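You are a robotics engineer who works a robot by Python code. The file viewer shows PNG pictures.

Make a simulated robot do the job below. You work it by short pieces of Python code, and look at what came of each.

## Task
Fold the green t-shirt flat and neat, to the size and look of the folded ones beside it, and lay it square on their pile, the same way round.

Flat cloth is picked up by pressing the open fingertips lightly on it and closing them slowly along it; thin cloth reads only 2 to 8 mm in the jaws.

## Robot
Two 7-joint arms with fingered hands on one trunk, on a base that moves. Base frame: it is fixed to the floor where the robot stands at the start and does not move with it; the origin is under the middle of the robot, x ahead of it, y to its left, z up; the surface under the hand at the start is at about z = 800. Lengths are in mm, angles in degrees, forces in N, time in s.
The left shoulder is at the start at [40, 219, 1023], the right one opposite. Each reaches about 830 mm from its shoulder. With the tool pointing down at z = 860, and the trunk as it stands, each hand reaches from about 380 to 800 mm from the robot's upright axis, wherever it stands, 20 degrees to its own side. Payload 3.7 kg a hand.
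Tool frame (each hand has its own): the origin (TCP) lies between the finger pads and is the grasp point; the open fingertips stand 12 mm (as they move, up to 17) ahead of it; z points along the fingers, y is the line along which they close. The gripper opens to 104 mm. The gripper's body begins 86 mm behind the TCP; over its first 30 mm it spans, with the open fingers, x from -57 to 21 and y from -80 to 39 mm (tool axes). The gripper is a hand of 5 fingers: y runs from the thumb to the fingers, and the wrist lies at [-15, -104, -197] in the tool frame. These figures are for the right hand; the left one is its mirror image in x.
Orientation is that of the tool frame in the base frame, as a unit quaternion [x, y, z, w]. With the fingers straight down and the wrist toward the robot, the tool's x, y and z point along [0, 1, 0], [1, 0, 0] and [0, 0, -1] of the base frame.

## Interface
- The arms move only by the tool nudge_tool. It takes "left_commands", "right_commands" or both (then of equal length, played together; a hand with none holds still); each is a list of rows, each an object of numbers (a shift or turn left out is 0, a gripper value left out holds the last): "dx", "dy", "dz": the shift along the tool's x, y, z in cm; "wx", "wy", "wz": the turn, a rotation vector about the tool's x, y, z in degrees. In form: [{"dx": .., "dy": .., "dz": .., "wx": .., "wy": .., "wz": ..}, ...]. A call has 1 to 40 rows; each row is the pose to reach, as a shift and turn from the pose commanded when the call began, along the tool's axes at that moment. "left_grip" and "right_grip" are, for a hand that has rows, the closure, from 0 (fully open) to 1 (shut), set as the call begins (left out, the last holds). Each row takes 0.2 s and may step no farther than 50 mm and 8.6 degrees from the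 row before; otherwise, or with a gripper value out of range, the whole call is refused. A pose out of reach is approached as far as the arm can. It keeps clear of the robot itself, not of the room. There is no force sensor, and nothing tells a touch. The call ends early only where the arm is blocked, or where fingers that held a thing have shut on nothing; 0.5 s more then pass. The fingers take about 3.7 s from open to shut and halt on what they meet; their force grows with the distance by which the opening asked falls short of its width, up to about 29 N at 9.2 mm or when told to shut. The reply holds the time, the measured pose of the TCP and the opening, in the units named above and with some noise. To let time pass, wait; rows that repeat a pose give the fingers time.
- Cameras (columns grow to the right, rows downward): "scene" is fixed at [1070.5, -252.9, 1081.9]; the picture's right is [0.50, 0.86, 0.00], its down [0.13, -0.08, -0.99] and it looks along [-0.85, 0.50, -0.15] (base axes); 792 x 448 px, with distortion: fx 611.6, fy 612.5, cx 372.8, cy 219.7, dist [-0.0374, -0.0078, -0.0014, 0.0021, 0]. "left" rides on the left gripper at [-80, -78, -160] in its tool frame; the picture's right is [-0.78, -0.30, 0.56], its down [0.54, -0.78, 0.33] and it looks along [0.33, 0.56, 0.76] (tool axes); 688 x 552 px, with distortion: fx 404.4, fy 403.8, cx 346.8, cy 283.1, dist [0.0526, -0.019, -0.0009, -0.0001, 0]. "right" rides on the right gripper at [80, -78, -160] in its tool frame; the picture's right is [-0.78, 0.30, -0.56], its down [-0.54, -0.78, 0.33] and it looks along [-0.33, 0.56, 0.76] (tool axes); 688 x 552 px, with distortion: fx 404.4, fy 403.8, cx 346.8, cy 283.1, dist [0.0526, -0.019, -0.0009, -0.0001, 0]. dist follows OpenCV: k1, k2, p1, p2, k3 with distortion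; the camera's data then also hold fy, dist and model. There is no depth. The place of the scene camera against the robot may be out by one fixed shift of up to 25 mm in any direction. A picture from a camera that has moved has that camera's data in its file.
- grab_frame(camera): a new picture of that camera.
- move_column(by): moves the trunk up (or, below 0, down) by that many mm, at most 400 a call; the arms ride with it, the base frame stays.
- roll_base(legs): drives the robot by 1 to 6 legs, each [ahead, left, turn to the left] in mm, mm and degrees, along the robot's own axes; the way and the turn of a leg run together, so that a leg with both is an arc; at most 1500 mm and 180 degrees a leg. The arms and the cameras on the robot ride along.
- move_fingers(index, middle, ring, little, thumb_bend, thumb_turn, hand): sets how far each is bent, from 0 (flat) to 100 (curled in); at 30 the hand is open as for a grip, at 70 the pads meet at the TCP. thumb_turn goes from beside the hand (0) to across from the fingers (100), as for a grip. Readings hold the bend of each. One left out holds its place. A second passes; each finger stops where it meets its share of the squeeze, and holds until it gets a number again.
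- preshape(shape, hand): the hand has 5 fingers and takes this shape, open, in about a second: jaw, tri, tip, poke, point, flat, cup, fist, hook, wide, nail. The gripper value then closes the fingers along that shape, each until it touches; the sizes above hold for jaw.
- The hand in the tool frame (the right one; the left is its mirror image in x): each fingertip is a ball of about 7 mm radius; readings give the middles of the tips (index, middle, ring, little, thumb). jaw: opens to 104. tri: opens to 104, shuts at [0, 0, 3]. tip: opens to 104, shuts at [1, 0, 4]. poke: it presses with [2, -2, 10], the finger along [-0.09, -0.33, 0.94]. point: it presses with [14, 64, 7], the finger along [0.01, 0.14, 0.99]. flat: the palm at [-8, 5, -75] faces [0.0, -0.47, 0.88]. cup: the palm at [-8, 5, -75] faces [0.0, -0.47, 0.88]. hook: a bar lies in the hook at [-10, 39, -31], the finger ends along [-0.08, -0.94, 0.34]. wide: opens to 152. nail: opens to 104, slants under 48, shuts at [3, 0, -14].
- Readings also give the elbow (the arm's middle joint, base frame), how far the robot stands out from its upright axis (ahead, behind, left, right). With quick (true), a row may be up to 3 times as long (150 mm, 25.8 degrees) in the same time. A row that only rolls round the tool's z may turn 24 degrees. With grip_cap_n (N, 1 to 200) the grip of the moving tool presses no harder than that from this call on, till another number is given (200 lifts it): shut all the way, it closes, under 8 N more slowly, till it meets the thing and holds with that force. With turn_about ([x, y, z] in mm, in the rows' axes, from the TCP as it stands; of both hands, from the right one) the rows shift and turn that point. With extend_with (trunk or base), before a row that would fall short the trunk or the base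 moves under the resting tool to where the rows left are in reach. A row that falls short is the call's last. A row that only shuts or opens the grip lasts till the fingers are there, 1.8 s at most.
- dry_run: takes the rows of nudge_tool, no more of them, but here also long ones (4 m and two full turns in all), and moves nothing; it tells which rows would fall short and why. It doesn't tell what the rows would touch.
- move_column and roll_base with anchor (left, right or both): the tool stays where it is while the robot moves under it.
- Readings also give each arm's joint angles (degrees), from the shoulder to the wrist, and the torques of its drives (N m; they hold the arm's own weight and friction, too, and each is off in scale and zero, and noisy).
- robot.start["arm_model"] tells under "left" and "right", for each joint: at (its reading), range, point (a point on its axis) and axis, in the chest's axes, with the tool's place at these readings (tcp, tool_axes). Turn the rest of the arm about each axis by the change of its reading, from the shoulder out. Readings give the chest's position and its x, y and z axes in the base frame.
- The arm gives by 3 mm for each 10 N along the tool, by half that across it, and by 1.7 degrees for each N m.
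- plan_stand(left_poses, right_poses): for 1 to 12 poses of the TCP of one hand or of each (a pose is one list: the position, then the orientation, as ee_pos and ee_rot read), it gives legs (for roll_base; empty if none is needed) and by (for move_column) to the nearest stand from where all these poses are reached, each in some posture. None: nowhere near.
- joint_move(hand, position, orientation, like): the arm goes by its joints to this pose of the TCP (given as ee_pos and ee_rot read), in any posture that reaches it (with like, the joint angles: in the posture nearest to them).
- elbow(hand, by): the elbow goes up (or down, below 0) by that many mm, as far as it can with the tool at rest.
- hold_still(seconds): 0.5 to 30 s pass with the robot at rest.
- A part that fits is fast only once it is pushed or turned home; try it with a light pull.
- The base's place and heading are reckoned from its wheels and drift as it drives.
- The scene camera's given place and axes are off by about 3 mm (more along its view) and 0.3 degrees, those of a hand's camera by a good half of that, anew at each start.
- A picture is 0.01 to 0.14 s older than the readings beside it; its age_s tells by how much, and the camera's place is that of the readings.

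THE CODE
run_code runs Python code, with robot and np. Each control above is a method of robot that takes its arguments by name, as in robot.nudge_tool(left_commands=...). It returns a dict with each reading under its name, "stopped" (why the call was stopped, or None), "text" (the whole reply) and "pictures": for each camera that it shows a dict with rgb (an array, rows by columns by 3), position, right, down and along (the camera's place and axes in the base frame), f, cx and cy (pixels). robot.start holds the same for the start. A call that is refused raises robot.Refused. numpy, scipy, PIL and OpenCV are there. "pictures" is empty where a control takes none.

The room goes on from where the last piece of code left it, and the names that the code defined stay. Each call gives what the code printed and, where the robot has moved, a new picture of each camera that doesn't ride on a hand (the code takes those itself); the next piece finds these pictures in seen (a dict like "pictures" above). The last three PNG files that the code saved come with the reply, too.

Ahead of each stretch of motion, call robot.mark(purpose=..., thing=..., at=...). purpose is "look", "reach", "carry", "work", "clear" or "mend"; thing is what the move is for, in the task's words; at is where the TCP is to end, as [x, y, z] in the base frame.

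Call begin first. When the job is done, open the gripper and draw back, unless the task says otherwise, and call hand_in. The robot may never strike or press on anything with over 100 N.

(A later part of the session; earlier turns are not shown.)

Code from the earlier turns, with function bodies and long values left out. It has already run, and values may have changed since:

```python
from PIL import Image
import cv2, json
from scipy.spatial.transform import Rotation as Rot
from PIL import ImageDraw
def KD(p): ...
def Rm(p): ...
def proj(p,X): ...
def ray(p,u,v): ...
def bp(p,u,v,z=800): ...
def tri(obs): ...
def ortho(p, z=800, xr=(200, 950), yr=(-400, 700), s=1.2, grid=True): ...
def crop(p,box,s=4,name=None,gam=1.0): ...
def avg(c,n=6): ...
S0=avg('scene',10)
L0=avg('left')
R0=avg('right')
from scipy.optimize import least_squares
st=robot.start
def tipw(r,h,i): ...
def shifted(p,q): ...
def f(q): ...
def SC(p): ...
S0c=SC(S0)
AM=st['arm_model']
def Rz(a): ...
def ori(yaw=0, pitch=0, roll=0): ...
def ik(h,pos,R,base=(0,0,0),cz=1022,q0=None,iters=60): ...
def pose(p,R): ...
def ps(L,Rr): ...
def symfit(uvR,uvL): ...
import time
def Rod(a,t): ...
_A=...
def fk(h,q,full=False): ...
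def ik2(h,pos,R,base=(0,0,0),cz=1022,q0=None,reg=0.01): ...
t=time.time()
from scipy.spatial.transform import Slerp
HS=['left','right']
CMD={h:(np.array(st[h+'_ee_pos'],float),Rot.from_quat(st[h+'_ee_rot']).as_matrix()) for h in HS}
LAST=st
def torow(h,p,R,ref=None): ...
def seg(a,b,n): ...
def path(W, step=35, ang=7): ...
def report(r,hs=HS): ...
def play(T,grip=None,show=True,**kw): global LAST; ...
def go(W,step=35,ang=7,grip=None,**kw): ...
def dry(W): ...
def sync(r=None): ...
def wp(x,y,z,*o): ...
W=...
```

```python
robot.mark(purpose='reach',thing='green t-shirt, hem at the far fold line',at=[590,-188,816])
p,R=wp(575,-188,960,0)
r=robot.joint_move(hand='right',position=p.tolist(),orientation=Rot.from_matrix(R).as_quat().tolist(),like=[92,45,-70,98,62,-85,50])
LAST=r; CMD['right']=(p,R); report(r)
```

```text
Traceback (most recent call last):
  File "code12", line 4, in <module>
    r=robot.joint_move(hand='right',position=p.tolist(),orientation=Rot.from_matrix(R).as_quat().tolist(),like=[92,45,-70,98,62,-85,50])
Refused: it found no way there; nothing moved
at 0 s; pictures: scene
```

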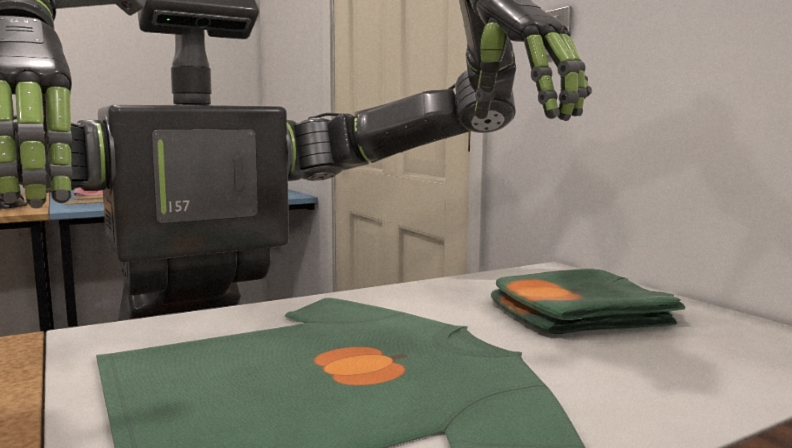

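```python
qa=np.array(st['right_joint angles']); o=np.array([3,0,1022.])
def dev(qa,qb,pr=False):
    Ps=np.array([fk('right',qa*(1-t)+qb*t)[0]+o for t in np.linspace(0,1,21)])
    a,b=Ps[0],Ps[-1]; t=np.clip((Ps-a)@(b-a)/((b-a)@(b-a)),0,1); d=np.linalg.norm(Ps-(a+t[:,None]*(b-a)),axis=1)
    if pr: print(Ps[::2].round())
    return d.max().round(),(min(a[2],b[2])-Ps[:,2].min()).round()
def ik3(h,pos,R,base=(0,0,0),cz=1022,q0=None,reg=0.01,br=-1):
    B=Rz(base[2]); o=np.array([base[0],base[1],cz])+B@np.array([3,0,0])
    p=B.T@(np.array(pos,float)-o); Rc=B.T@R
    rg=np.array(AM[h]['range']); q0=np.array([92,45,-70,98,62,-85,50] if q0 is None else q0,float)
    lo,hi=rg[:,0]+4,rg[:,1]-4; lo[3]=14
    if br>0: lo[5]=5
    elif br<0: hi[5]=-5
    q0=np.clip(q0,lo+.01,hi-.01)
    def f(q):
        P_,Rt=fk(h,q); return np.r_[P_-p,200*cv2.Rodrigues(Rt@Rc.T)[0].ravel(),reg*(q-q0)]
    def J(q):
        P_,Rt,pts,axs=fk(h,q,True); return np.vstack([np.radians(np.cross(axs,P_-pts).T),np.radians(200*axs.T),reg*np.eye(7)])
    s=least_squares(f,q0,jac=J,bounds=(lo,hi),max_nfev=60)
    return s.x,np.linalg.norm(s.fun[:6]),fk(h,s.x,True)[2]@B.T+o
qb,e,_=ik3('right',*wp(575,-188,960,0)); print(qb.round(),e,dev(qa,qb,True))
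for tgt in [(575,-188,900,0),(600,-188,860,0),(620,-188,960,0,20),(640,-188,960,0,40),(660,-188,1000,0,50),(640,-150,960,20,40),(600,-150,960,30,30)]:
    for q0 in [[92,45,-70,98,62,-85,50],[110,35,-120,98,62,-60,50]]:
        qb,e,_=ik3('right',*wp(*tgt),q0=q0); print(tgt,qb.round(),round(e),dev(qa,qb))
```

```text
[[ 506. -239. 1027.]
 [ 496. -132. 1048.]
 [ 475.  -54. 1111.]
 [ 471.  -21. 1197.]
 [ 498.  -35. 1274.]
 [ 554.  -79. 1310.]
 [ 618. -131. 1291.]
 [ 665. -172. 1223.]
 [ 676. -192. 1126.]
 [ 643. -194. 1031.]
 [ 575. -188.  960.]]
[ 94.  40. -70.  93.  65. -88.  48.] 0.0002561981634725986 (np.float64(329.0), np.float64(0.0))
(575, -188, 900, 0) [ 87.  42. -73.  97.  61. -83.  52.] 0 (np.float64(301.0), np.float64(0.0))
(575, -188, 900, 0) [ 115.   42. -112.   97.   76.  -62.   60.] 0 (np.float64(288.0), np.float64(0.0))
(600, -188, 860, 0) [ 84.  40. -75.  91.  57. -77.  50.] 0 (np.float64(286.0), np.float64(0.0))
(600, -188, 860, 0) [ 110.   39. -113.   91.   73.  -58.   60.] 0 (np.float64(275.0), np.float64(0.0))
(620, -188, 960, 0, 20) [ 88.  44. -71. 100.  45. -74.  56.] 0 (np.float64(301.0), np.float64(0.0))
(620, -188, 960, 0, 20) [ 116.   44. -109.  100.   55.  -57.   71.] 0 (np.float64(285.0), np.float64(0.0))
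(640, -188, 960, 0, 40) [ 78.  47. -70. 108.  17. -64.  68.] 0 (np.float64(267.0), np.float64(0.0))
(640, -188, 960, 0, 40) [ 103.   48. -103.  108.   19.  -58.   89.] 0 (np.float64(253.0), np.float64(0.0))
(660, -188, 1000, 0, 50) [ 77.  45. -68. 105.   7. -60.  71.] 0 (np.float64(260.0), np.float64(0.0))
(660, -188, 1000, 0, 50) [ 101.   47. -100.  105.    8.  -57.   93.] 0 (np.float64(243.0), np.float64(0.0))
(640, -150, 960, 20, 40) [ 75.  49. -65. 103.  33. -42.  49.] 0 (np.float64(252.0), np.float64(0.0))
(640, -150, 960, 20, 40) [ 97.  51. -95. 103.  27. -34.  72.] 0 (np.float64(224.0), np.float64(0.0))
(600, -150, 960, 30, 30) [ 80.  52. -67. 104.  61. -44.  28.] 0 (np.float64(270.0), np.float64(0.0))
(600, -150, 960, 30, 30) [ 112.   53. -109.  104.   62.  -26.   45.] 0 (np.float64(245.0), np.float64(0.0))
at 0 s; pictures: none, as the robot has not moved
```

```python
qb,e,_=ik3('right',*wp(575,-188,940,0))
for qm in [[85,50,-62,105,-15,-12,-35],[78,52,-62,110,-15,-12,-35],[80,55,-70,105,-15,-12,-35],[85,52,-75,105,-15,-12,-35]]:
    qm=np.array(qm,float); P_,Rt,pts,_=fk('right',qm,True)
    print(qm,(P_+o).round(),(pts[3]+o).round(),(pts[5]+o).round(),dev(qa,qm),dev(qm,qb))
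```

```text
[ 85.  50. -62. 105. -15. -12. -35.] [ 591. -143. 1251.] [ 259. -451. 1014.] [ 428. -244. 1135.] (np.float64(173.0), np.float64(1.0)) (np.float64(96.0), np.float64(0.0))
[ 78.  52. -62. 110. -15. -12. -35.] [ 586. -130. 1185.] [ 248. -458.  989.] [ 418. -241. 1088.] (np.float64(166.0), np.float64(4.0)) (np.float64(93.0), np.float64(0.0))
[ 80.  55. -70. 105. -15. -12. -35.] [ 629. -171. 1131.] [ 237. -468.  996.] [ 440. -267. 1060.] (np.float64(179.0), np.float64(8.0)) (np.float64(86.0), np.float64(0.0))
[ 85.  52. -75. 105. -15. -12. -35.] [ 623. -131. 1138.] [ 251. -457. 1010.] [ 441. -241. 1068.] (np.float64(169.0), np.float64(7.0)) (np.float64(91.0), np.float64(0.0))
at 0 s; pictures: none, as the robot has not moved
```

```python
robot.mark(purpose='reach',thing='green t-shirt, hem at the far fold line',at=[590,-188,816])
qm=np.array([82,53,-72,105,-15,-14,-35.]); P_,Rt=fk('right',qm)
r=robot.joint_move(hand='right',position=(P_+o).tolist(),orientation=Rot.from_matrix(Rt).as_quat().tolist(),like=qm.tolist())
print(r['right_joint angles'],r['stopped'])
p,R=wp(575,-188,940,0)
r=robot.joint_move(hand='right',position=p.tolist(),orientation=Rot.from_matrix(R).as_quat().tolist(),like=qb.tolist())
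LAST=r; CMD['right']=(p,R); report(r)
```

```text
Traceback (most recent call last):
  File "code15", line 4, in <module>
    r=robot.joint_move(hand='right',position=(P_+o).tolist(),orientation=Rot.from_matrix(Rt).as_quat().tolist(),like=qm.tolist())
Refused: it found no way there; nothing moved
at 0 s; pictures: scene
```

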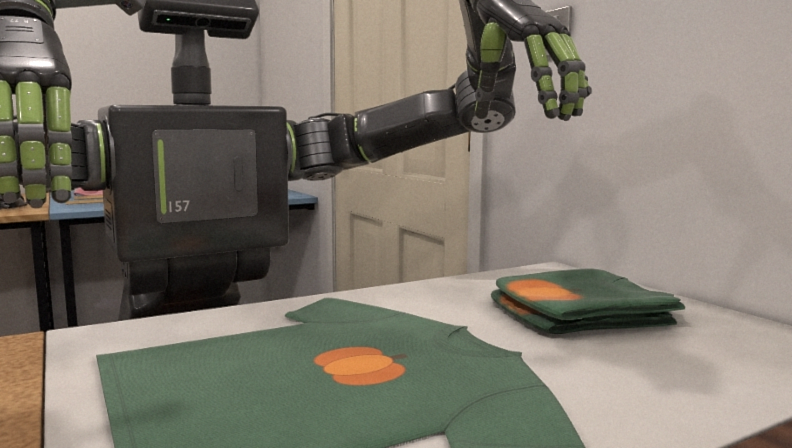

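```python
def dev2(qa,qb):
    ts=np.linspace(0,1,21); Ps=np.array([fk('right',qa*(1-t)+qb*t)[0]+o for t in ts])
    return dev(qa,qb)[0],np.linalg.norm(Ps-(Ps[0]+ts[:,None]*(Ps[-1]-Ps[0])),axis=1).max().round(),dev(qa,qb)[1]
print(dev2(qa,qm),dev2(qm,qb))
for qm in [[85,50,-75,100,-90,15,-110],[85,50,-75,100,-70,15,-90],[85,50,-75,100,-60,-15,-80],[85,50,-75,100,-45,-15,-70],[85,50,-75,100,-80,-15,-100]]:
    qm=np.array(qm,float); print(qm,(fk('right',qm)[0]+o).round(),dev2(qa,qm),dev2(qm,qb))
dry({'right':[wp(500,-200,900,30),wp(420,-100,830,90)]})
```

```text
(np.float64(178.0), np.float64(181.0), np.float64(7.0)) (np.float64(87.0), np.float64(88.0), np.float64(0.0))
[  85.   50.  -75.  100.  -90.   15. -110.] [ 574.  -52. 1057.] (np.float64(32.0), np.float64(45.0), np.float64(14.0)) (np.float64(225.0), np.float64(232.0), np.float64(0.0))
[ 85.  50. -75. 100. -70.  15. -90.] [ 566.  -48. 1085.] (np.float64(51.0), np.float64(64.0), np.float64(14.0)) (np.float64(200.0), np.float64(203.0), np.float64(0.0))
[ 85.  50. -75. 100. -60. -15. -80.] [ 592. -111. 1191.] (np.float64(114.0), np.float64(121.0), np.float64(4.0)) (np.float64(160.0), np.float64(163.0), np.float64(0.0))
[ 85.  50. -75. 100. -45. -15. -70.] [ 613. -129. 1185.] (np.float64(137.0), np.float64(142.0), np.float64(5.0)) (np.float64(136.0), np.float64(138.0), np.float64(0.0))
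[  85.   50.  -75.  100.  -80.  -15. -100.] [ 568.  -83. 1180.] (np.float64(85.0), np.float64(94.0), np.float64(2.0)) (np.float64(195.0), np.float64(199.0), np.float64(0.0))
right hand would fall short: row 2 (row 2: joint 7 at its end (1 is at the shoulder); short by 104.0 mm and 43.0 degrees; another posture of the arm reaches the last pose; with extend_with the robot looks for a place from which the rows are in reach)
right fingertips at the last pose, as now bent (base frame): [[413.0, -42.0, 828.0], [430.0, -41.0, 827.0], [447.0, -41.0, 831.0], [462.0, -43.0, 850.0], [419.0, -159.0, 829.0]]
at 0 s; pictures: scene
```

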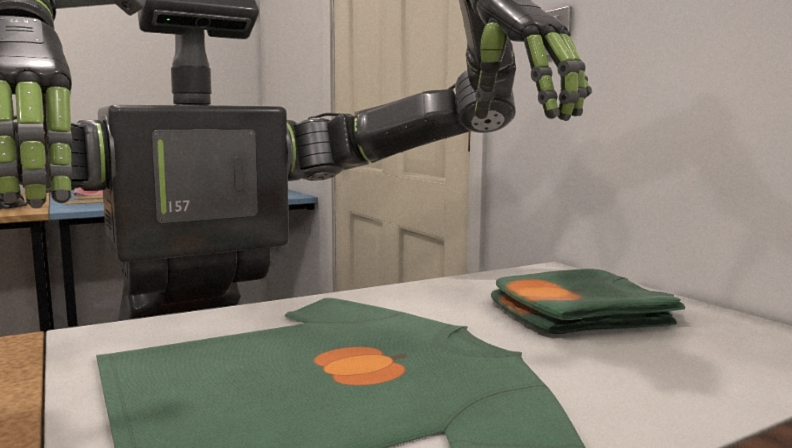

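```python
def jm(h,q=None,pR=None,like=None):
    global LAST
    if q is not None:
        P_,Rt=fk(h,np.array(q,float)); pR=(P_+np.array([3,0,LAST['chest position'][2]]),Rt); like=q
    try:
        r=robot.joint_move(hand=h,position=[float(v) for v in pR[0]],orientation=Rot.from_matrix(pR[1]).as_quat().tolist(),like=[float(v) for v in like])
    except robot.Refused as e:
        print('refused',q,e); return None
    LAST=r; CMD[h]=pR; print(r[h+'_joint angles'],r['stopped'],r['time_s']); return r
robot.mark(purpose='reach',thing='green t-shirt, hem at the far fold line',at=[590,-188,816])
r=jm('right',q=[85,50,-75,100,-48,-18,-72])
if r:
    r=jm('right',pR=wp(575,-188,940,0),like=qb)
    report(LAST)
```

```text
refused [85, 50, -75, 100, -48, -18, -72] it found no way there; nothing moved
at 0 s; pictures: scene
```

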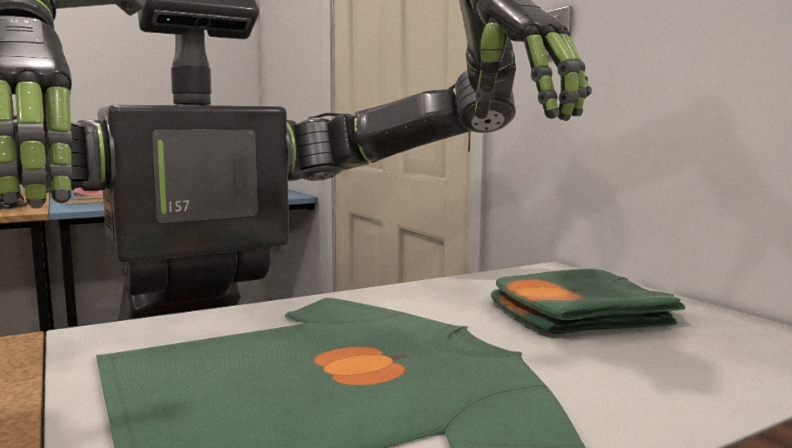

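```python
def fkw(h,q):
    P_,Rt=fk(h,np.array(q,float)); return (P_+np.array([3,0,LAST['chest position'][2]]),Rt)
from scipy.interpolate import PchipInterpolator
qb,e,_=ik3('right',*wp(575,-188,940,0))
keys=np.array([qa,[92,50,-68,102,-85,35,-105],[90,48,-69,100,-20,0,-45],[90,45,-70,98,40,-35,20],qb])
f=PchipInterpolator([0,.25,.5,.75,1],keys)
Wd=[fkw('right',f(t)) for t in np.linspace(0,1,37)[1:]]
print(np.array([w[0] for w in Wd[::4]]).round())
dry({'right':Wd})
dry({'right':Wd+[wp(420,-100,830,90)]})
```

```text
[[ 522. -214. 1027.]
 [ 546. -112. 1049.]
 [ 535.  -50. 1111.]
 [ 529.  -42. 1193.]
 [ 573.  -84. 1239.]
 [ 633. -125. 1208.]
 [ 657. -128. 1124.]
 [ 649. -132. 1044.]
 [ 614. -154.  975.]]
right hand would fall short: row 18, 19, 20, 21, 22, 23, 24, 25 (row 18: joint 4 at its end (1 is at the shoulder); short by 15.0 mm and 234.0 degrees; another posture of the arm reaches the last pose; with extend_with the robot looks for a place from which the rows are in reach)
right fingertips at the last pose, as now bent (base frame): [[632.0, -182.0, 938.0], [633.0, -199.0, 937.0], [633.0, -216.0, 941.0], [631.0, -231.0, 960.0], [515.0, -188.0, 939.0]]
right hand would fall short: row 18, 19, 20, 21, 22, 23, 24, 25, 37 (row 18: joint 4 at its end (1 is at the shoulder); short by 15.0 mm and 234.0 degrees; another posture of the arm reaches the last pose; with extend_with the robot looks for a place from which the rows are in reach)
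right fingertips at the last pose, as now bent (base frame): [[413.0, -42.0, 828.0], [430.0, -41.0, 827.0], [447.0, -41.0, 831.0], [462.0, -43.0, 850.0], [419.0, -159.0, 829.0]]
at 0 s; pictures: scene
```

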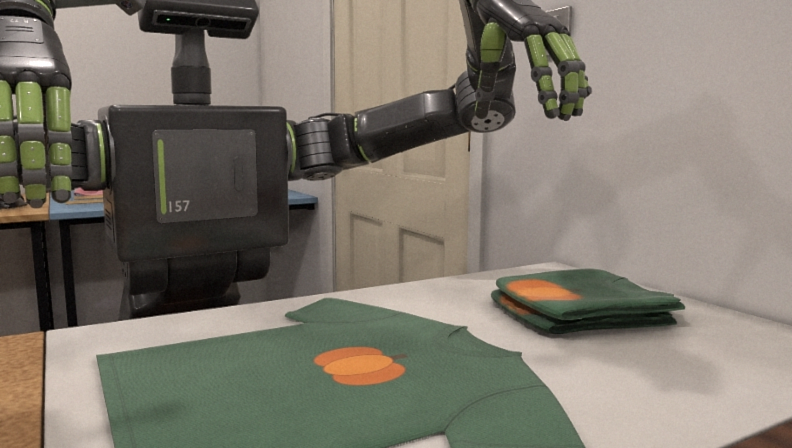

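```python
def dry(W,dz=0,dx=0,dy=0):
    try:
        t=robot.dry_run(**{h+'_commands':[torow(h,p-np.array([dx,dy,dz]),R) for p,R in W[h]] for h in W})['text']
        print('\n'.join(l[:170] for l in t.split('\n') if 'fingertips' not in l))
    except Exception as e: print('ERR',e)
for dz in [0,60,120]:
  for xr,pt in [(425,10),(425,20),(445,20),(445,30)]:
    print('--',dz,xr,pt)
    W={h:[wp(595,y,816,0),wp(620,y,1000,0,10),wp(760,y,1140,0,35),wp(600,y,990,0,pt),wp(500,y,900,0,pt),wp(xr,y,828,0,pt),wp(xr-25,y,870,0,pt)] for h,y in [('left',195),('right',-188)]}
    dry(W,dz)
```

```text
-- 0 425 10
left hand would fall short: row 7 (row 7: joint 4 at its end (1 is at the shoulder); short by 10.0 mm and 0.0 degrees; the last pose is in reach with the trunk moved by -
right hand would fall short: row 7 (row 7: joint 4 at its end (1 is at the shoulder); short by 8.0 mm and 0.0 degrees; the last pose is in reach with the trunk moved by -
-- 0 425 20
left hand would fall short: row 6, 7 (row 6: joint 4 at its end (1 is at the shoulder); short by 8.0 mm and 0.0 degrees; the last pose is in reach with the trunk moved by
right hand would fall short: row 6, 7 (row 6: joint 4 at its end (1 is at the shoulder); short by 8.0 mm and 0.0 degrees; the last pose is in reach with the trunk moved b
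-- 0 445 20
left hand would fall short: row 7 (row 7: joint 4 at its end (1 is at the shoulder); short by 25.0 mm and 0.0 degrees; the last pose is in reach with the trunk moved by -
right hand would fall short: row 7 (row 7: joint 4 at its end (1 is at the shoulder); short by 25.0 mm and 0.0 degrees; the last pose is in reach with the trunk moved by 
-- 0 445 30
left hand would fall short: row 7 (row 7: joint 4 at its end (1 is at the shoulder); short by 48.0 mm and 0.0 degrees; the last pose is in reach with the trunk moved by 1
right hand would fall short: row 6, 7 (row 6: joint 5 at its end (1 is at the shoulder); short by 54.0 mm and 0.0 degrees; the last pose is in reach with the trunk moved 
-- 60 425 10
left hand would fall short: row 7 (row 7: joint 4 at its end (1 is at the shoulder); short by 4.0 mm and 0.0 degrees; the last pose is in reach with the trunk moved by 50
right hand would fall short: row 7 (row 7: joint 4 at its end (1 is at the shoulder); short by 4.0 mm and 0.0 degrees; the last pose is in reach with the trunk moved by 5
-- 60 425 20
left hand would fall short: row 7 (row 7: joint 4 at its end (1 is at the shoulder); short by 31.0 mm and 0.0 degrees; the last pose is in reach with the trunk moved by 1
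right hand would fall short: row 6, 7 (row 6: joint 5 at its end (1 is at the shoulder); short by 39.0 mm and 0.0 degrees; the last pose is in reach with the trunk moved 
-- 60 445 20
left hand would fall short: row 7 (row 7: joint 4 at its end (1 is at the shoulder); short by 7.0 mm and 0.0 degrees; the last pose is in reach with the trunk moved by 50
right hand would fall short: row 6, 7 (row 6: joint 5 at its end (1 is at the shoulder); short by 30.0 mm and 0.0 degrees; the last pose is in reach with the trunk moved 
-- 60 445 30
left hand would fall short: row 7 (row 7: joint 4 at its end (1 is at the shoulder); short by 19.0 mm and 0.0 degrees; the last pose is in reach with the trunk moved by 5
right hand would fall short: row 5, 6, 7 (row 5: joint 5 at its end (1 is at the shoulder); short by 31.0 mm and 0.0 degrees; the last pose is in reach with the trunk mov
-- 120 425 10
every row is in reach
-- 120 425 20
right hand would fall short: row 6, 7 (row 6: joint 5 at its end (1 is at the shoulder); short by 101.0 mm and 0.0 degrees; another posture of the arm reaches the last po
-- 120 445 20
right hand would fall short: row 6, 7 (row 6: joint 5 at its end (1 is at the shoulder); short by 88.0 mm and 0.0 degrees; another posture of the arm reaches the last pos
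-- 120 445 30
right hand would fall short: row 5, 6, 7 (row 5: joint 5 at its end (1 is at the shoulder); short by 92.0 mm and 1.0 degrees; another posture of the arm reaches the last
at 0 s; pictures: scene
```

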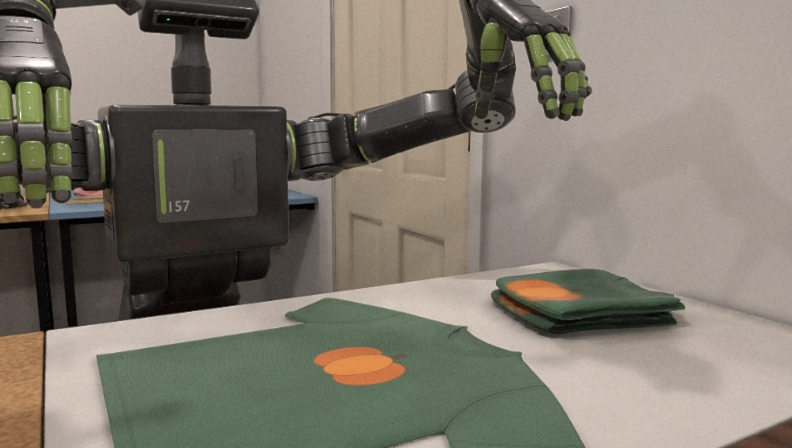

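```python
robot.mark(purpose='reach',thing='green t-shirt, far fold line at shoulder and hem',at=[600,195,816])
r=go({'left':[wp(575,212,950,0)],'right':[wp(565,-205,930,0)]},step=30,grip=0.22)
def snap(n=3):
    return {c:avg(c,n) for c in ['left','right']}
A1=snap()
r=go({'left':[wp(600,195,850,0)],'right':[wp(590,-188,850,0)]},step=28,grip=0.45)
A2=snap()
Image.fromarray(np.hstack([A1['left']['rgb'],A1['right']['rgb']])).save('a.png')
Image.fromarray(np.hstack([A2['left']['rgb'],A2['right']['rgb']])).save('b.png')
```

```text
t 2.1 stopped None chest [2.2, -0.0, 1022.4] out [650.0, 420.0, 500.0, 500.0]
left [574.7, 212.0, 951.0] err [-0.3  0.   1. ] [ 0.  -0.2 -0.3] open 81.0 elbow [279.1, 427.0, 1046.0]
   q [94.0, 44.4, -72.1, 93.9, 66.6, -85.2, 46.6] tq [18.31, 0.35, 10.69, 0.07, -0.6, 0.44, -0.02]
   tips [[-5.8, 46.7, 4.0], [11.2, 47.8, 4.1], [26.9, 47.9, 0.3], [42.3, 48.9, -14.9], [-0.1, -48.0, 2.8]]
right [564.5, -205.2, 930.9] err [-0.5 -0.2  0.9] [ 0.  -0.2  0.2] open 81.2 elbow [277.0, -430.0, 1029.9]
   q [90.0, 45.1, -70.1, 98.1, -116.3, 85.8, -130.6] tq [15.59, 1.23, 6.69, -0.03, -0.63, -0.64, -0.02]
   tips [[6.2, 46.3, 3.9], [-10.4, 48.9, 4.5], [-27.8, 47.4, 0.1], [-42.3, 45.2, -12.5], [-0.1, -49.0, 2.7]]
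t 3.4 stopped None chest [2.6, 0.0, 1021.9] out [670.0, 410.0, 490.0, 490.0]
left [600.2, 195.1, 851.2] err [0.2 0.1 1.2] [ 0.  -0.2 -0.3] open 53.0 elbow [289.1, 416.0, 1004.1]
   q [84.6, 41.8, -77.1, 91.8, 58.0, -74.7, 50.4] tq [17.96, 1.93, 10.77, 0.49, -0.65, 0.5, -0.01]
   tips [[-5.9, 34.0, 3.8], [10.3, 34.3, 4.1], [27.7, 35.9, -0.7], [42.9, 37.3, -12.6], [-0.1, -32.1, 3.4]]
right [589.3, -187.6, 850.6] err [-0.7  0.4  0.6] [0.  0.  0.2] open 54.0 elbow [288.0, -415.9, 994.9]
   q [82.5, 41.8, -74.4, 94.7, -123.8, 77.5, -128.1] tq [16.2, 1.82, 6.86, 0.46, -0.76, -0.64, 0.04]
   tips [[6.2, 33.8, 3.9], [-11.6, 35.7, 3.6], [-26.7, 35.9, -0.9], [-43.7, 38.8, -12.7], [-0.6, -33.4, 3.4]]
at 3 s; pictures: scene, a.png, b.png
```

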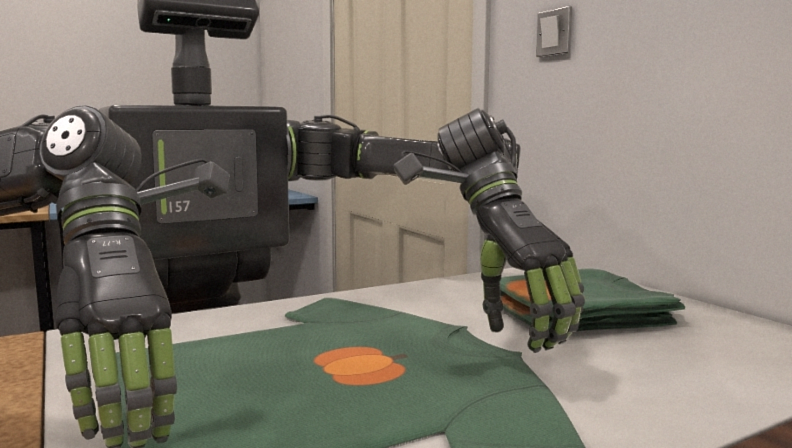

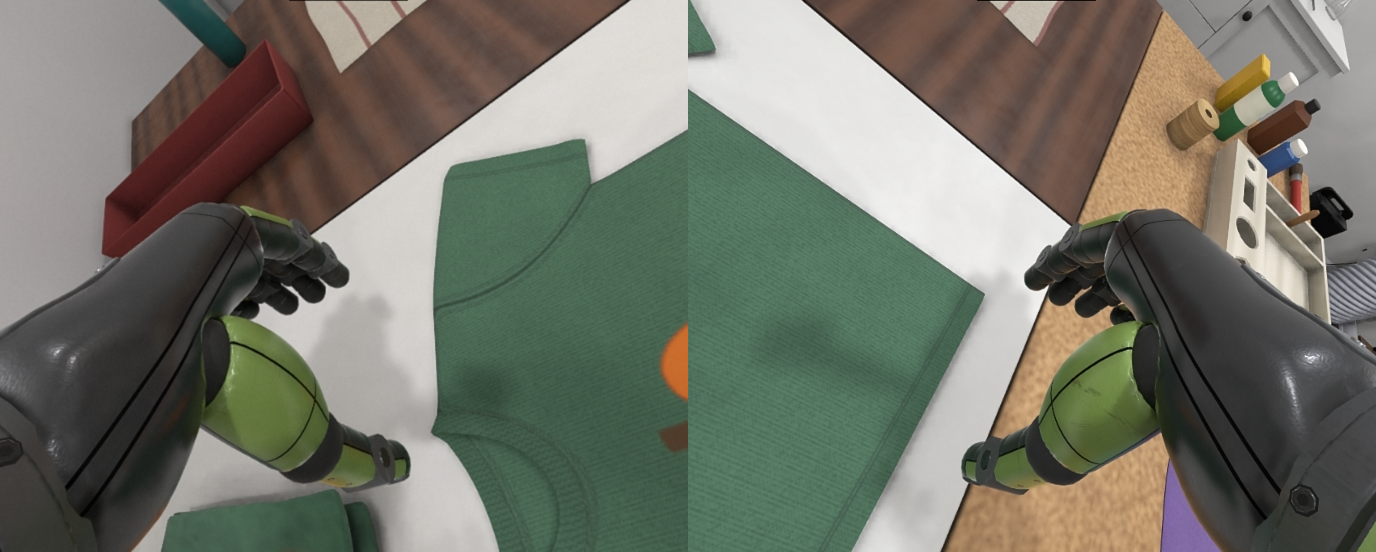

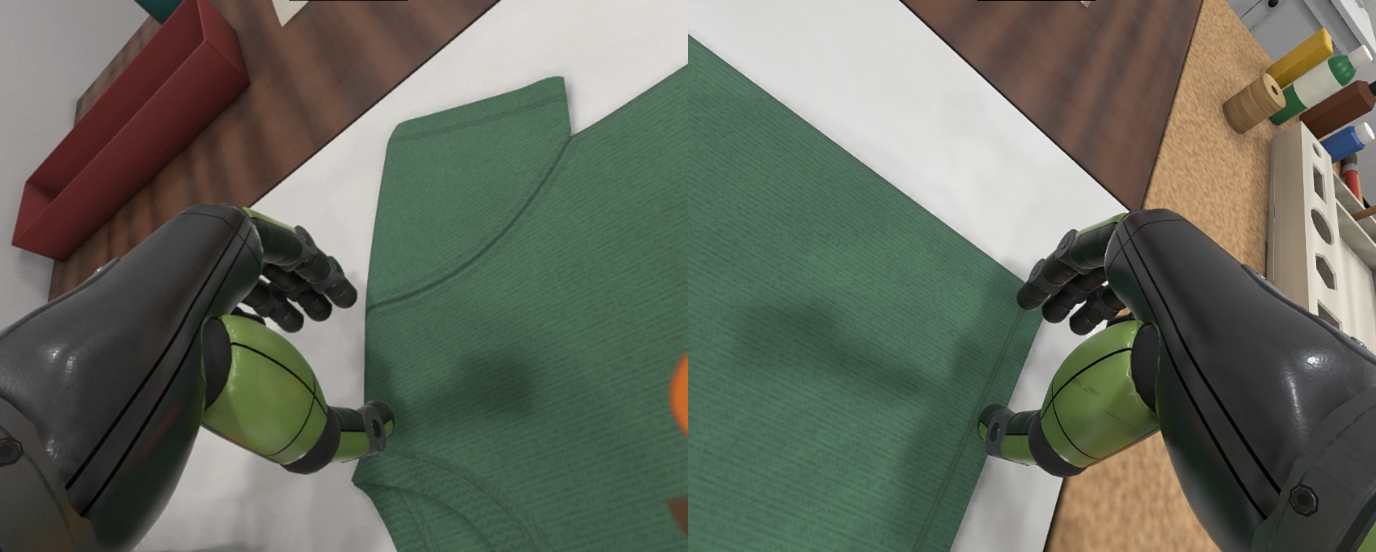

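```python
print('collar',tri([(L0,488,406),(A1['left'],431.5,432.5),(A2['left'],352.5,480.5)]))
print('armpit',tri([(L0,607.5,225),(A1['left'],591,184),(A2['left'],570,136.5)]))
print('hem corner',tri([(R0,249,262),(A1['right'],296,294)]))
print('table corner',tri([(R0,330.5,213),(A1['right'],388,223)]))
def overlay(p,z,xr,yr,s,marks=(),polys=()):
    im=ortho(p,z,xr,yr,s); d=ImageDraw.Draw(im)
    for m in marks:
        u,v=(yr[1]-m[1])*s,(xr[1]-m[0])*s; d.ellipse([u-7*s,v-7*s,u+7*s,v+7*s],outline=(255,0,255),width=2)
    for pl in polys: d.line([((yr[1]-m[1])*s,(xr[1]-m[0])*s) for m in pl],fill=(0,255,255),width=1)
    return im
def hcat(ims,name):
    H=max(i.height for i in ims); out=Image.new('RGB',(sum(i.width for i in ims),H)); x=0
    for i in ims: out.paste(i,(x,0)); x+=i.width
    out.save(name)
hcat([overlay(A1['left'],804,(480,780),(60,300),2.6,[tipw(LAST,'left',i) for i in [0,1,2,4]]),overlay(A1['right'],804,(480,780),(-280,-40),2.6,[tipw(LAST,'right',i) for i in [0,1,2,4]])],'a.png')
```

```text
collar (array([562.56391712, 245.87911713, 802.56410231]), [array([0.1, 0.3]), array([-0.1, -0.4]), array([-0. ,  0.1])])
armpit (array([666.44968648,  55.41645135, 808.87699222]), [array([ 0.6, -0.2]), array([-0.5,  0.3]), array([-0.4,  0.1])])
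hem corner (array([ 656.12327782, -209.75117993,  807.10968875]), [array([-0.4,  0.5]), array([ 0.5, -0.6])])
table corner (array([ 779.91360388, -265.12037887,  815.65743964]), [array([ 0.3, -1.6]), array([-0.4,  1.9])])
at 3 s; pictures: a.png
```

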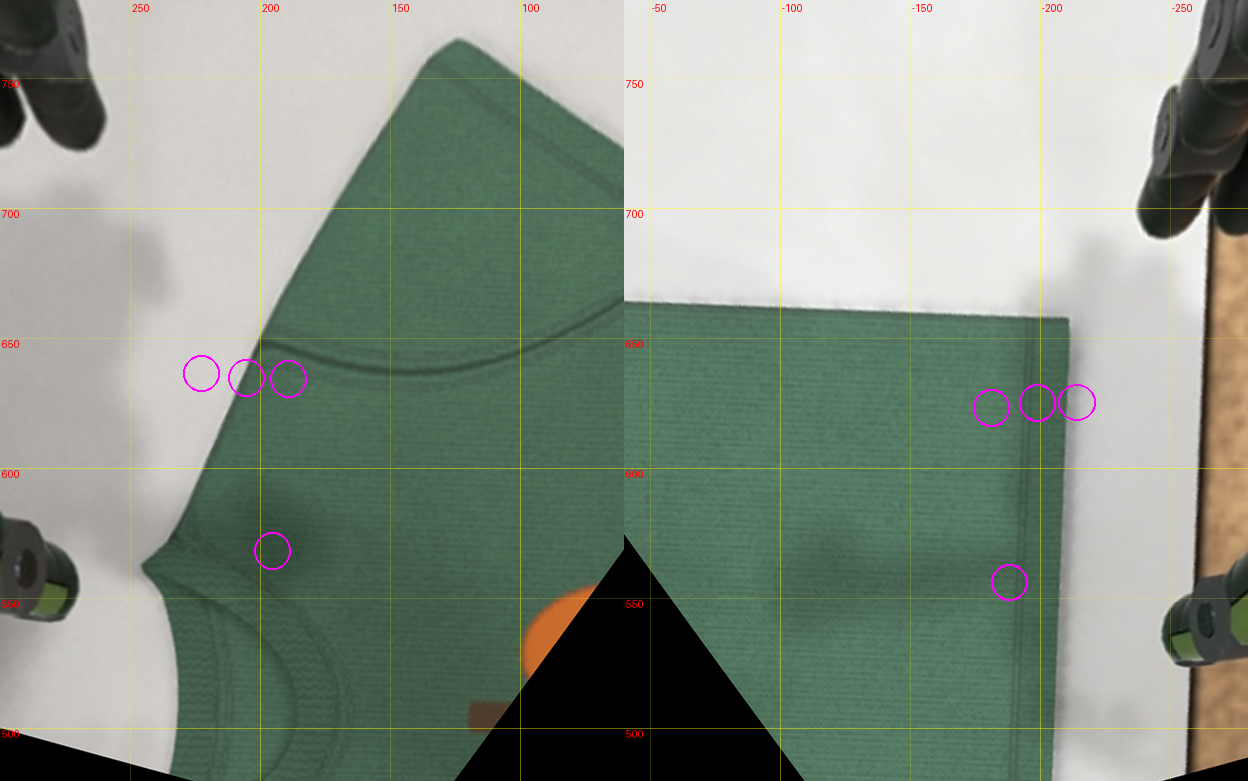

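```python
def fz(r,h,tq0):
    q=np.array(r[h+'_joint angles']); P_,Rt,pts,axs=fk(h,q,True); J=np.cross(axs,P_-pts)/1000
    return np.linalg.lstsq(J,np.array(r[h+'_joint torques'])-tq0,rcond=None)[0].round(1)
def brief(r,hs=HS):
    for h in hs: print(h,'cmd z',round(CMD[h][0][2],1),'pos',r[h+'_ee_pos'],'open',r[h+'_opening'],'tq',r[h+'_joint torques'],'F',fz(r,h,TQ0[h]),'tipz',[t[2] for t in r[h+'_fingertips']])
r=go({'left':[wp(600,192,821,0)],'right':[wp(588,-188,821,0)]},step=12,show=False)
TQ0={h:np.array(r[h+'_joint torques']) for h in HS}; brief(r)
for z in [816,813]:
    r=go({'left':[wp(600,192,z,0)],'right':[wp(588,-188,z,0)]},step=3,show=False); brief(r)
def both(name='a.png',n=2):
    A=snap(n); Image.fromarray(np.hstack([A['left']['rgb'],A['right']['rgb']])).save(name); return A
A3=both()
```

```text
left cmd z 821.0 pos [600.3, 191.8, 822.0] open 56.2 tq [18.3, 1.26, 11.08, 0.31, -0.59, 0.42, -0.01] F [0. 0. 0.] tipz [4.3, 4.1, -0.7, -12.6, 2.7]
right cmd z 821.0 pos [587.3, -188.5, 822.3] open 57.2 tq [15.54, 1.18, 6.77, -0.15, -0.72, -0.69, 0.11] F [0. 0. 0.] tipz [3.6, 3.6, -0.9, -12.7, 2.7]
left cmd z 816.0 pos [599.7, 191.8, 816.9] open 56.2 tq [18.34, 1.56, 10.69, 0.8, -0.63, 0.48, -0.04] F [-1.7  0.4  0.5] tipz [4.3, 4.1, -0.7, -12.6, 2.7]
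right cmd z 816.0 pos [588.0, -188.1, 818.2] open 57.3 tq [14.69, 1.44, 6.07, 0.17, -0.73, -0.46, 0.04] F [-1.6 -0.4 -1. ] tipz [3.6, 3.6, -0.9, -12.7, 2.9]
left cmd z 813.0 pos [599.5, 192.2, 814.6] open 56.2 tq [18.11, 1.13, 10.24, 0.2, -0.43, 0.41, -0.06] F [ 0.2 -0.1 -1. ] tipz [4.3, 4.1, -0.7, -12.6, 2.7]
right cmd z 813.0 pos [587.8, -187.8, 817.4] open 57.3 tq [12.43, 1.72, 4.93, 0.13, -0.28, -0.23, 0.03] F [-2.6 -0.7 -4.2] tipz [3.6, 3.6, -0.9, -12.7, 2.9]
at 6 s; pictures: scene, a.png
```

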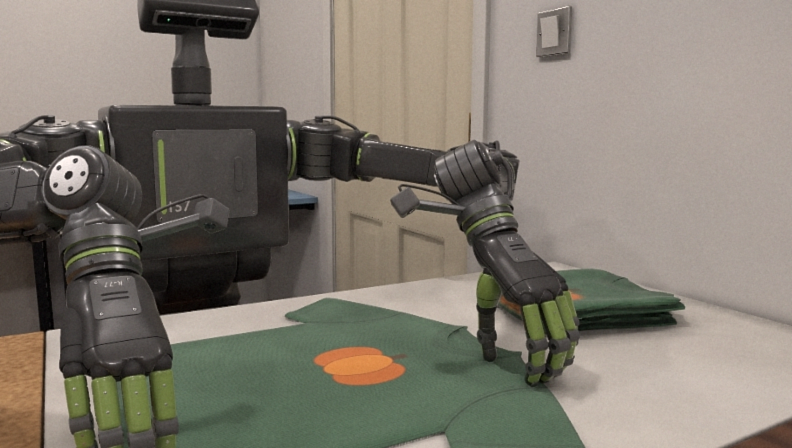

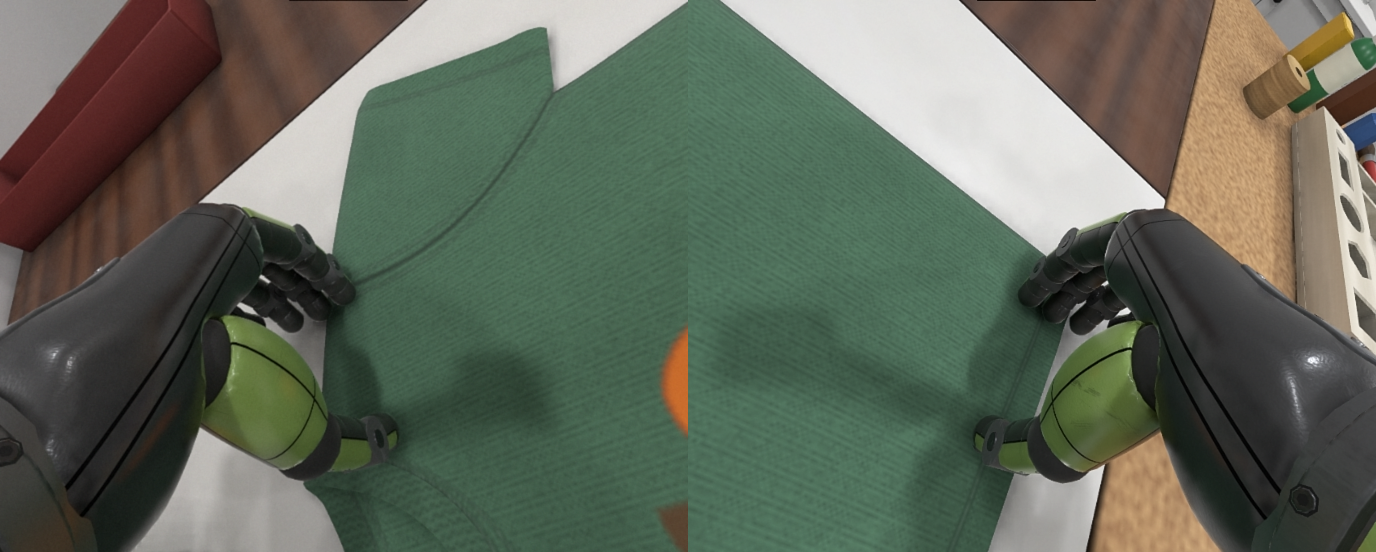

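```python
r=go({'left':[wp(600,192,810.5,0,1)],'right':[wp(588,-188,813,0,1)]},step=3,show=False); brief(r)
r=play({h:[CMD[h]]*12 for h in HS},grip=1.0,show=False); brief(r); report(r)
A4=both()
```

```text
left cmd z 810.5 pos [599.2, 191.8, 814.7] open 56.6 tq [15.61, 1.41, 8.46, 0.71, -0.59, 0.21, -0.05] F [-1.2  0.1 -4.8] tipz [4.3, 4.1, -0.7, -12.6, 2.7]
right cmd z 813.0 pos [587.7, -188.0, 817.4] open 56.9 tq [12.88, 1.55, 4.58, -0.26, -0.29, -0.15, -0.14] F [-1.5 -0.7 -4.5] tipz [4.6, 4.8, -0.9, -12.7, 2.9]
left cmd z 810.5 pos [599.3, 191.3, 813.3] open 0.0 tq [16.56, 1.97, 9.12, 0.16, -0.65, 0.26, -0.04] F [-0.4  1.  -3.4] tipz [2.7, 2.6, 0.9, -11.8, 1.9]
right cmd z 813.0 pos [587.6, -187.9, 816.9] open 0.0 tq [13.1, 1.72, 5.11, 0.07, -0.43, -0.32, -0.03] F [-2.2 -0.8 -3.4] tipz [3.4, 3.5, -0.4, -12.1, 1.3]
t 11.6 stopped None chest [1.0, -0.0, 1022.0] out [640.0, 420.0, 490.0, 490.0]
left [599.3, 191.3, 813.3] err [-0.7 -0.7  2.8] [-0.2 -0.3 -0.3] open 0.0 elbow [286.0, 416.9, 984.1]
   q [80.1, 42.1, -78.2, 92.8, 53.1, -70.8, 53.1] tq [16.56, 1.97, 9.12, 0.16, -0.65, 0.26, -0.04]
   tips [[-6.4, -1.1, 2.7], [10.4, -2.6, 2.6], [26.2, -0.4, 0.9], [42.6, 1.9, -11.8], [-0.8, -15.0, 1.9]]
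right [587.6, -187.9, 816.9] err [-0.4  0.1  3.9] [-0.1 -0.1  0.2] open 0.0 elbow [283.1, -419.0, 979.1]
   q [78.8, 42.5, -76.0, 95.9, -128.0, 73.7, -125.7] tq [13.1, 1.72, 5.11, 0.07, -0.43, -0.32, -0.03]
   tips [[5.5, 0.1, 3.4], [-11.7, -1.6, 3.5], [-27.1, 0.6, -0.4], [-43.3, 2.3, -12.1], [0.7, -16.4, 1.3]]
at 12 s; pictures: scene, a.png
```

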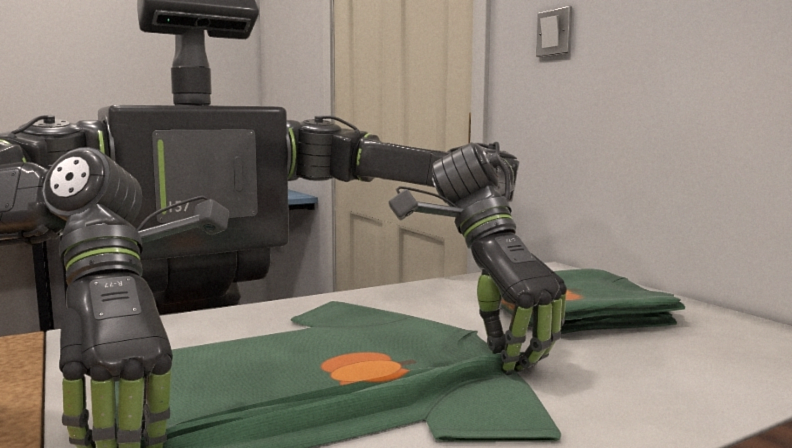

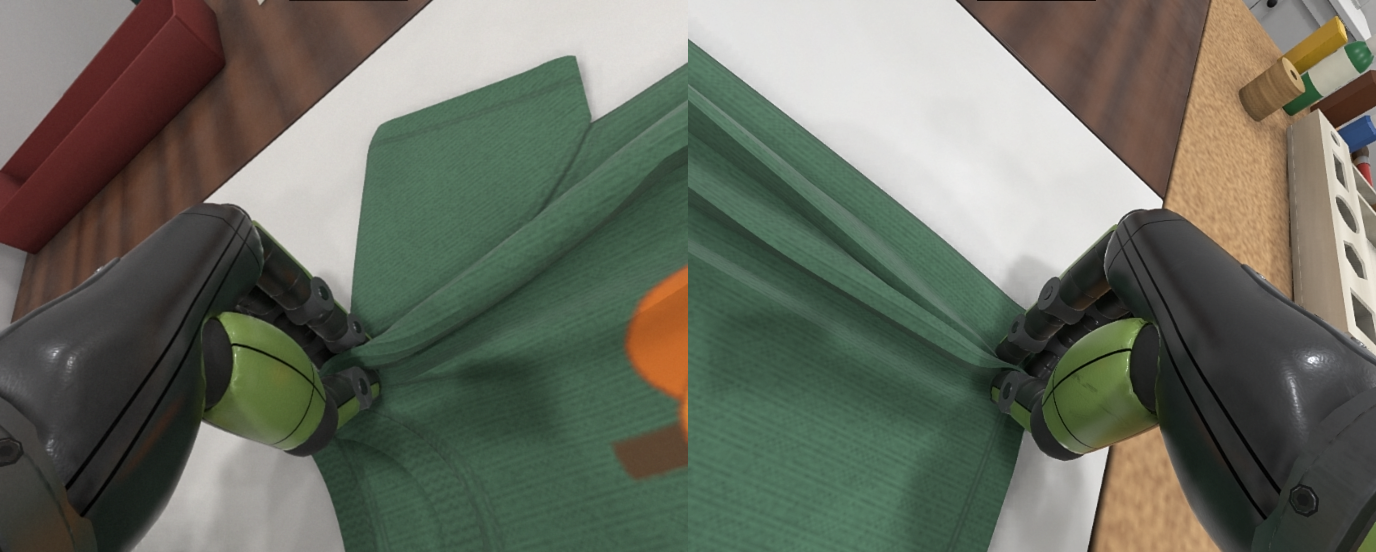

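```python
robot.mark(purpose='work',thing='green t-shirt: lift, turn over and fold the first side',at=[445,192,828])
r=go({'left':[wp(600,192,835,0,1),wp(600,193,910,0,6)],'right':[wp(588,-188,838,0,1),wp(591,-189,912,0,6)]},step=[10,18])
A5=both()
```

```text
t 14.2 stopped None chest [2.1, 0.2, 1021.7] out [640.0, 420.0, 490.0, 500.0]
left [599.8, 193.0, 911.2] err [-0.2  0.   1.2] [-0.1 -0.  -0.3] open 0.0 elbow [284.9, 421.2, 1023.1]
   q [88.9, 43.0, -74.5, 95.6, 57.1, -77.4, 51.6] tq [17.58, 0.98, 10.67, -0.01, -0.75, 0.43, -0.01]
   tips [[-6.4, -1.1, 2.7], [10.4, -2.6, 2.6], [26.2, -0.4, 0.9], [42.6, 1.9, -11.8], [-0.8, -15.0, 1.9]]
right [589.8, -189.0, 913.1] err [-1.2  0.   1.1] [-0.3  0.1  0.1] open 0.0 elbow [285.0, -422.1, 1018.1]
   q [87.5, 43.0, -72.0, 98.0, -124.1, 80.1, -127.5] tq [15.08, 1.57, 7.17, 0.19, -0.81, -0.61, 0.13]
   tips [[5.5, 0.1, 3.4], [-12.1, -1.1, 2.5], [-27.1, 0.6, -0.4], [-43.3, 2.3, -12.1], [1.7, -15.1, 1.6]]
at 14 s; pictures: scene, a.png
```

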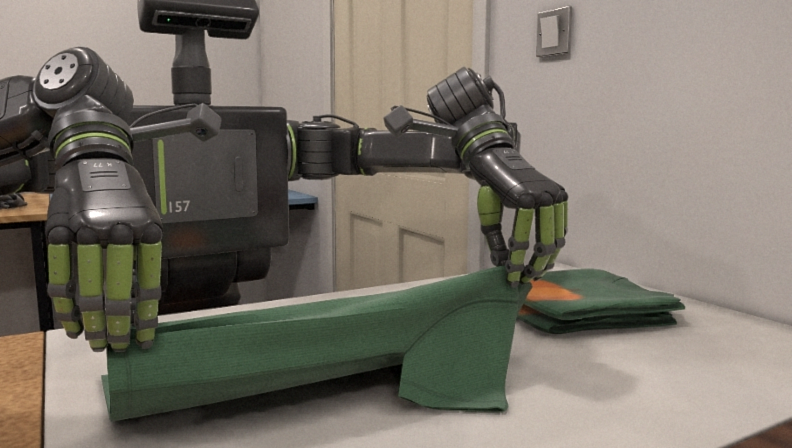

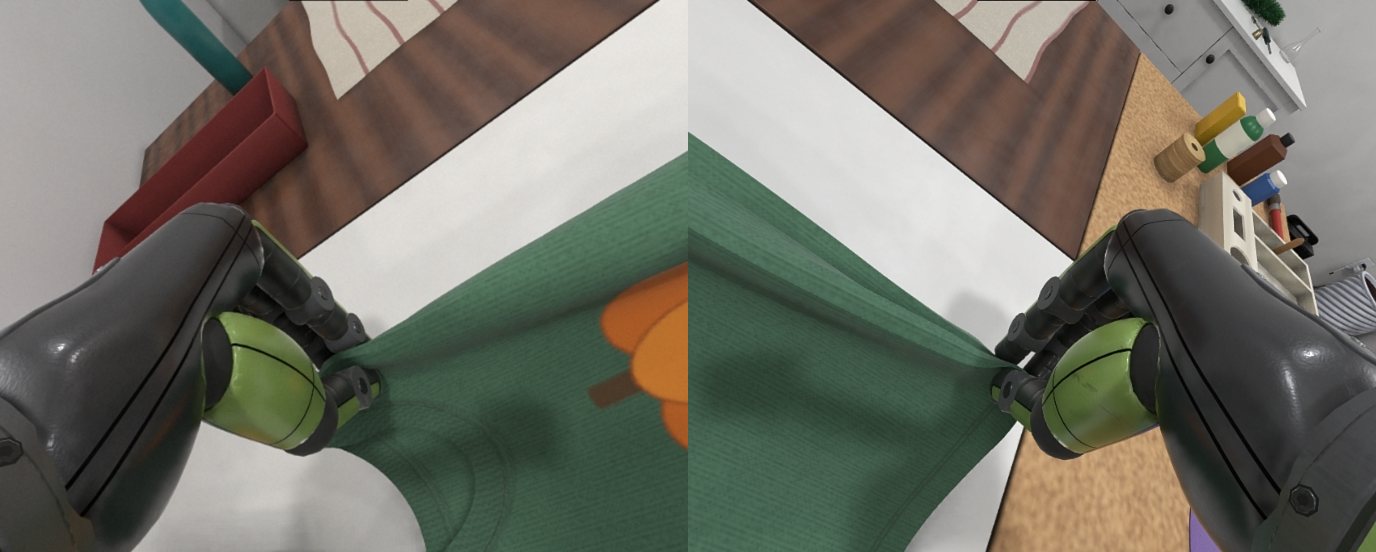

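```python
S=SC(avg('scene',6))
crop(S,(60,260,560,448),3,'a.png',0.55)
crop(S,(80,300,240,448),7,'b.png',0.5)
crop(A5['right'],(150,250,420,500),4,'c.png',0.6)
for uv in [(112,421),(108,350),(400,366)]:
    d=ray(S,*uv); t=(595-S['position'][0])/d[0]; print(uv,(S['position']+t*d).round())
```

```text
(112, 421) [ 595. -211.  847.]
(108, 350) [ 595. -210.  905.]
(400, 366) [595.  53. 838.]
at 14 s; pictures: a.png, b.png, c.png
```

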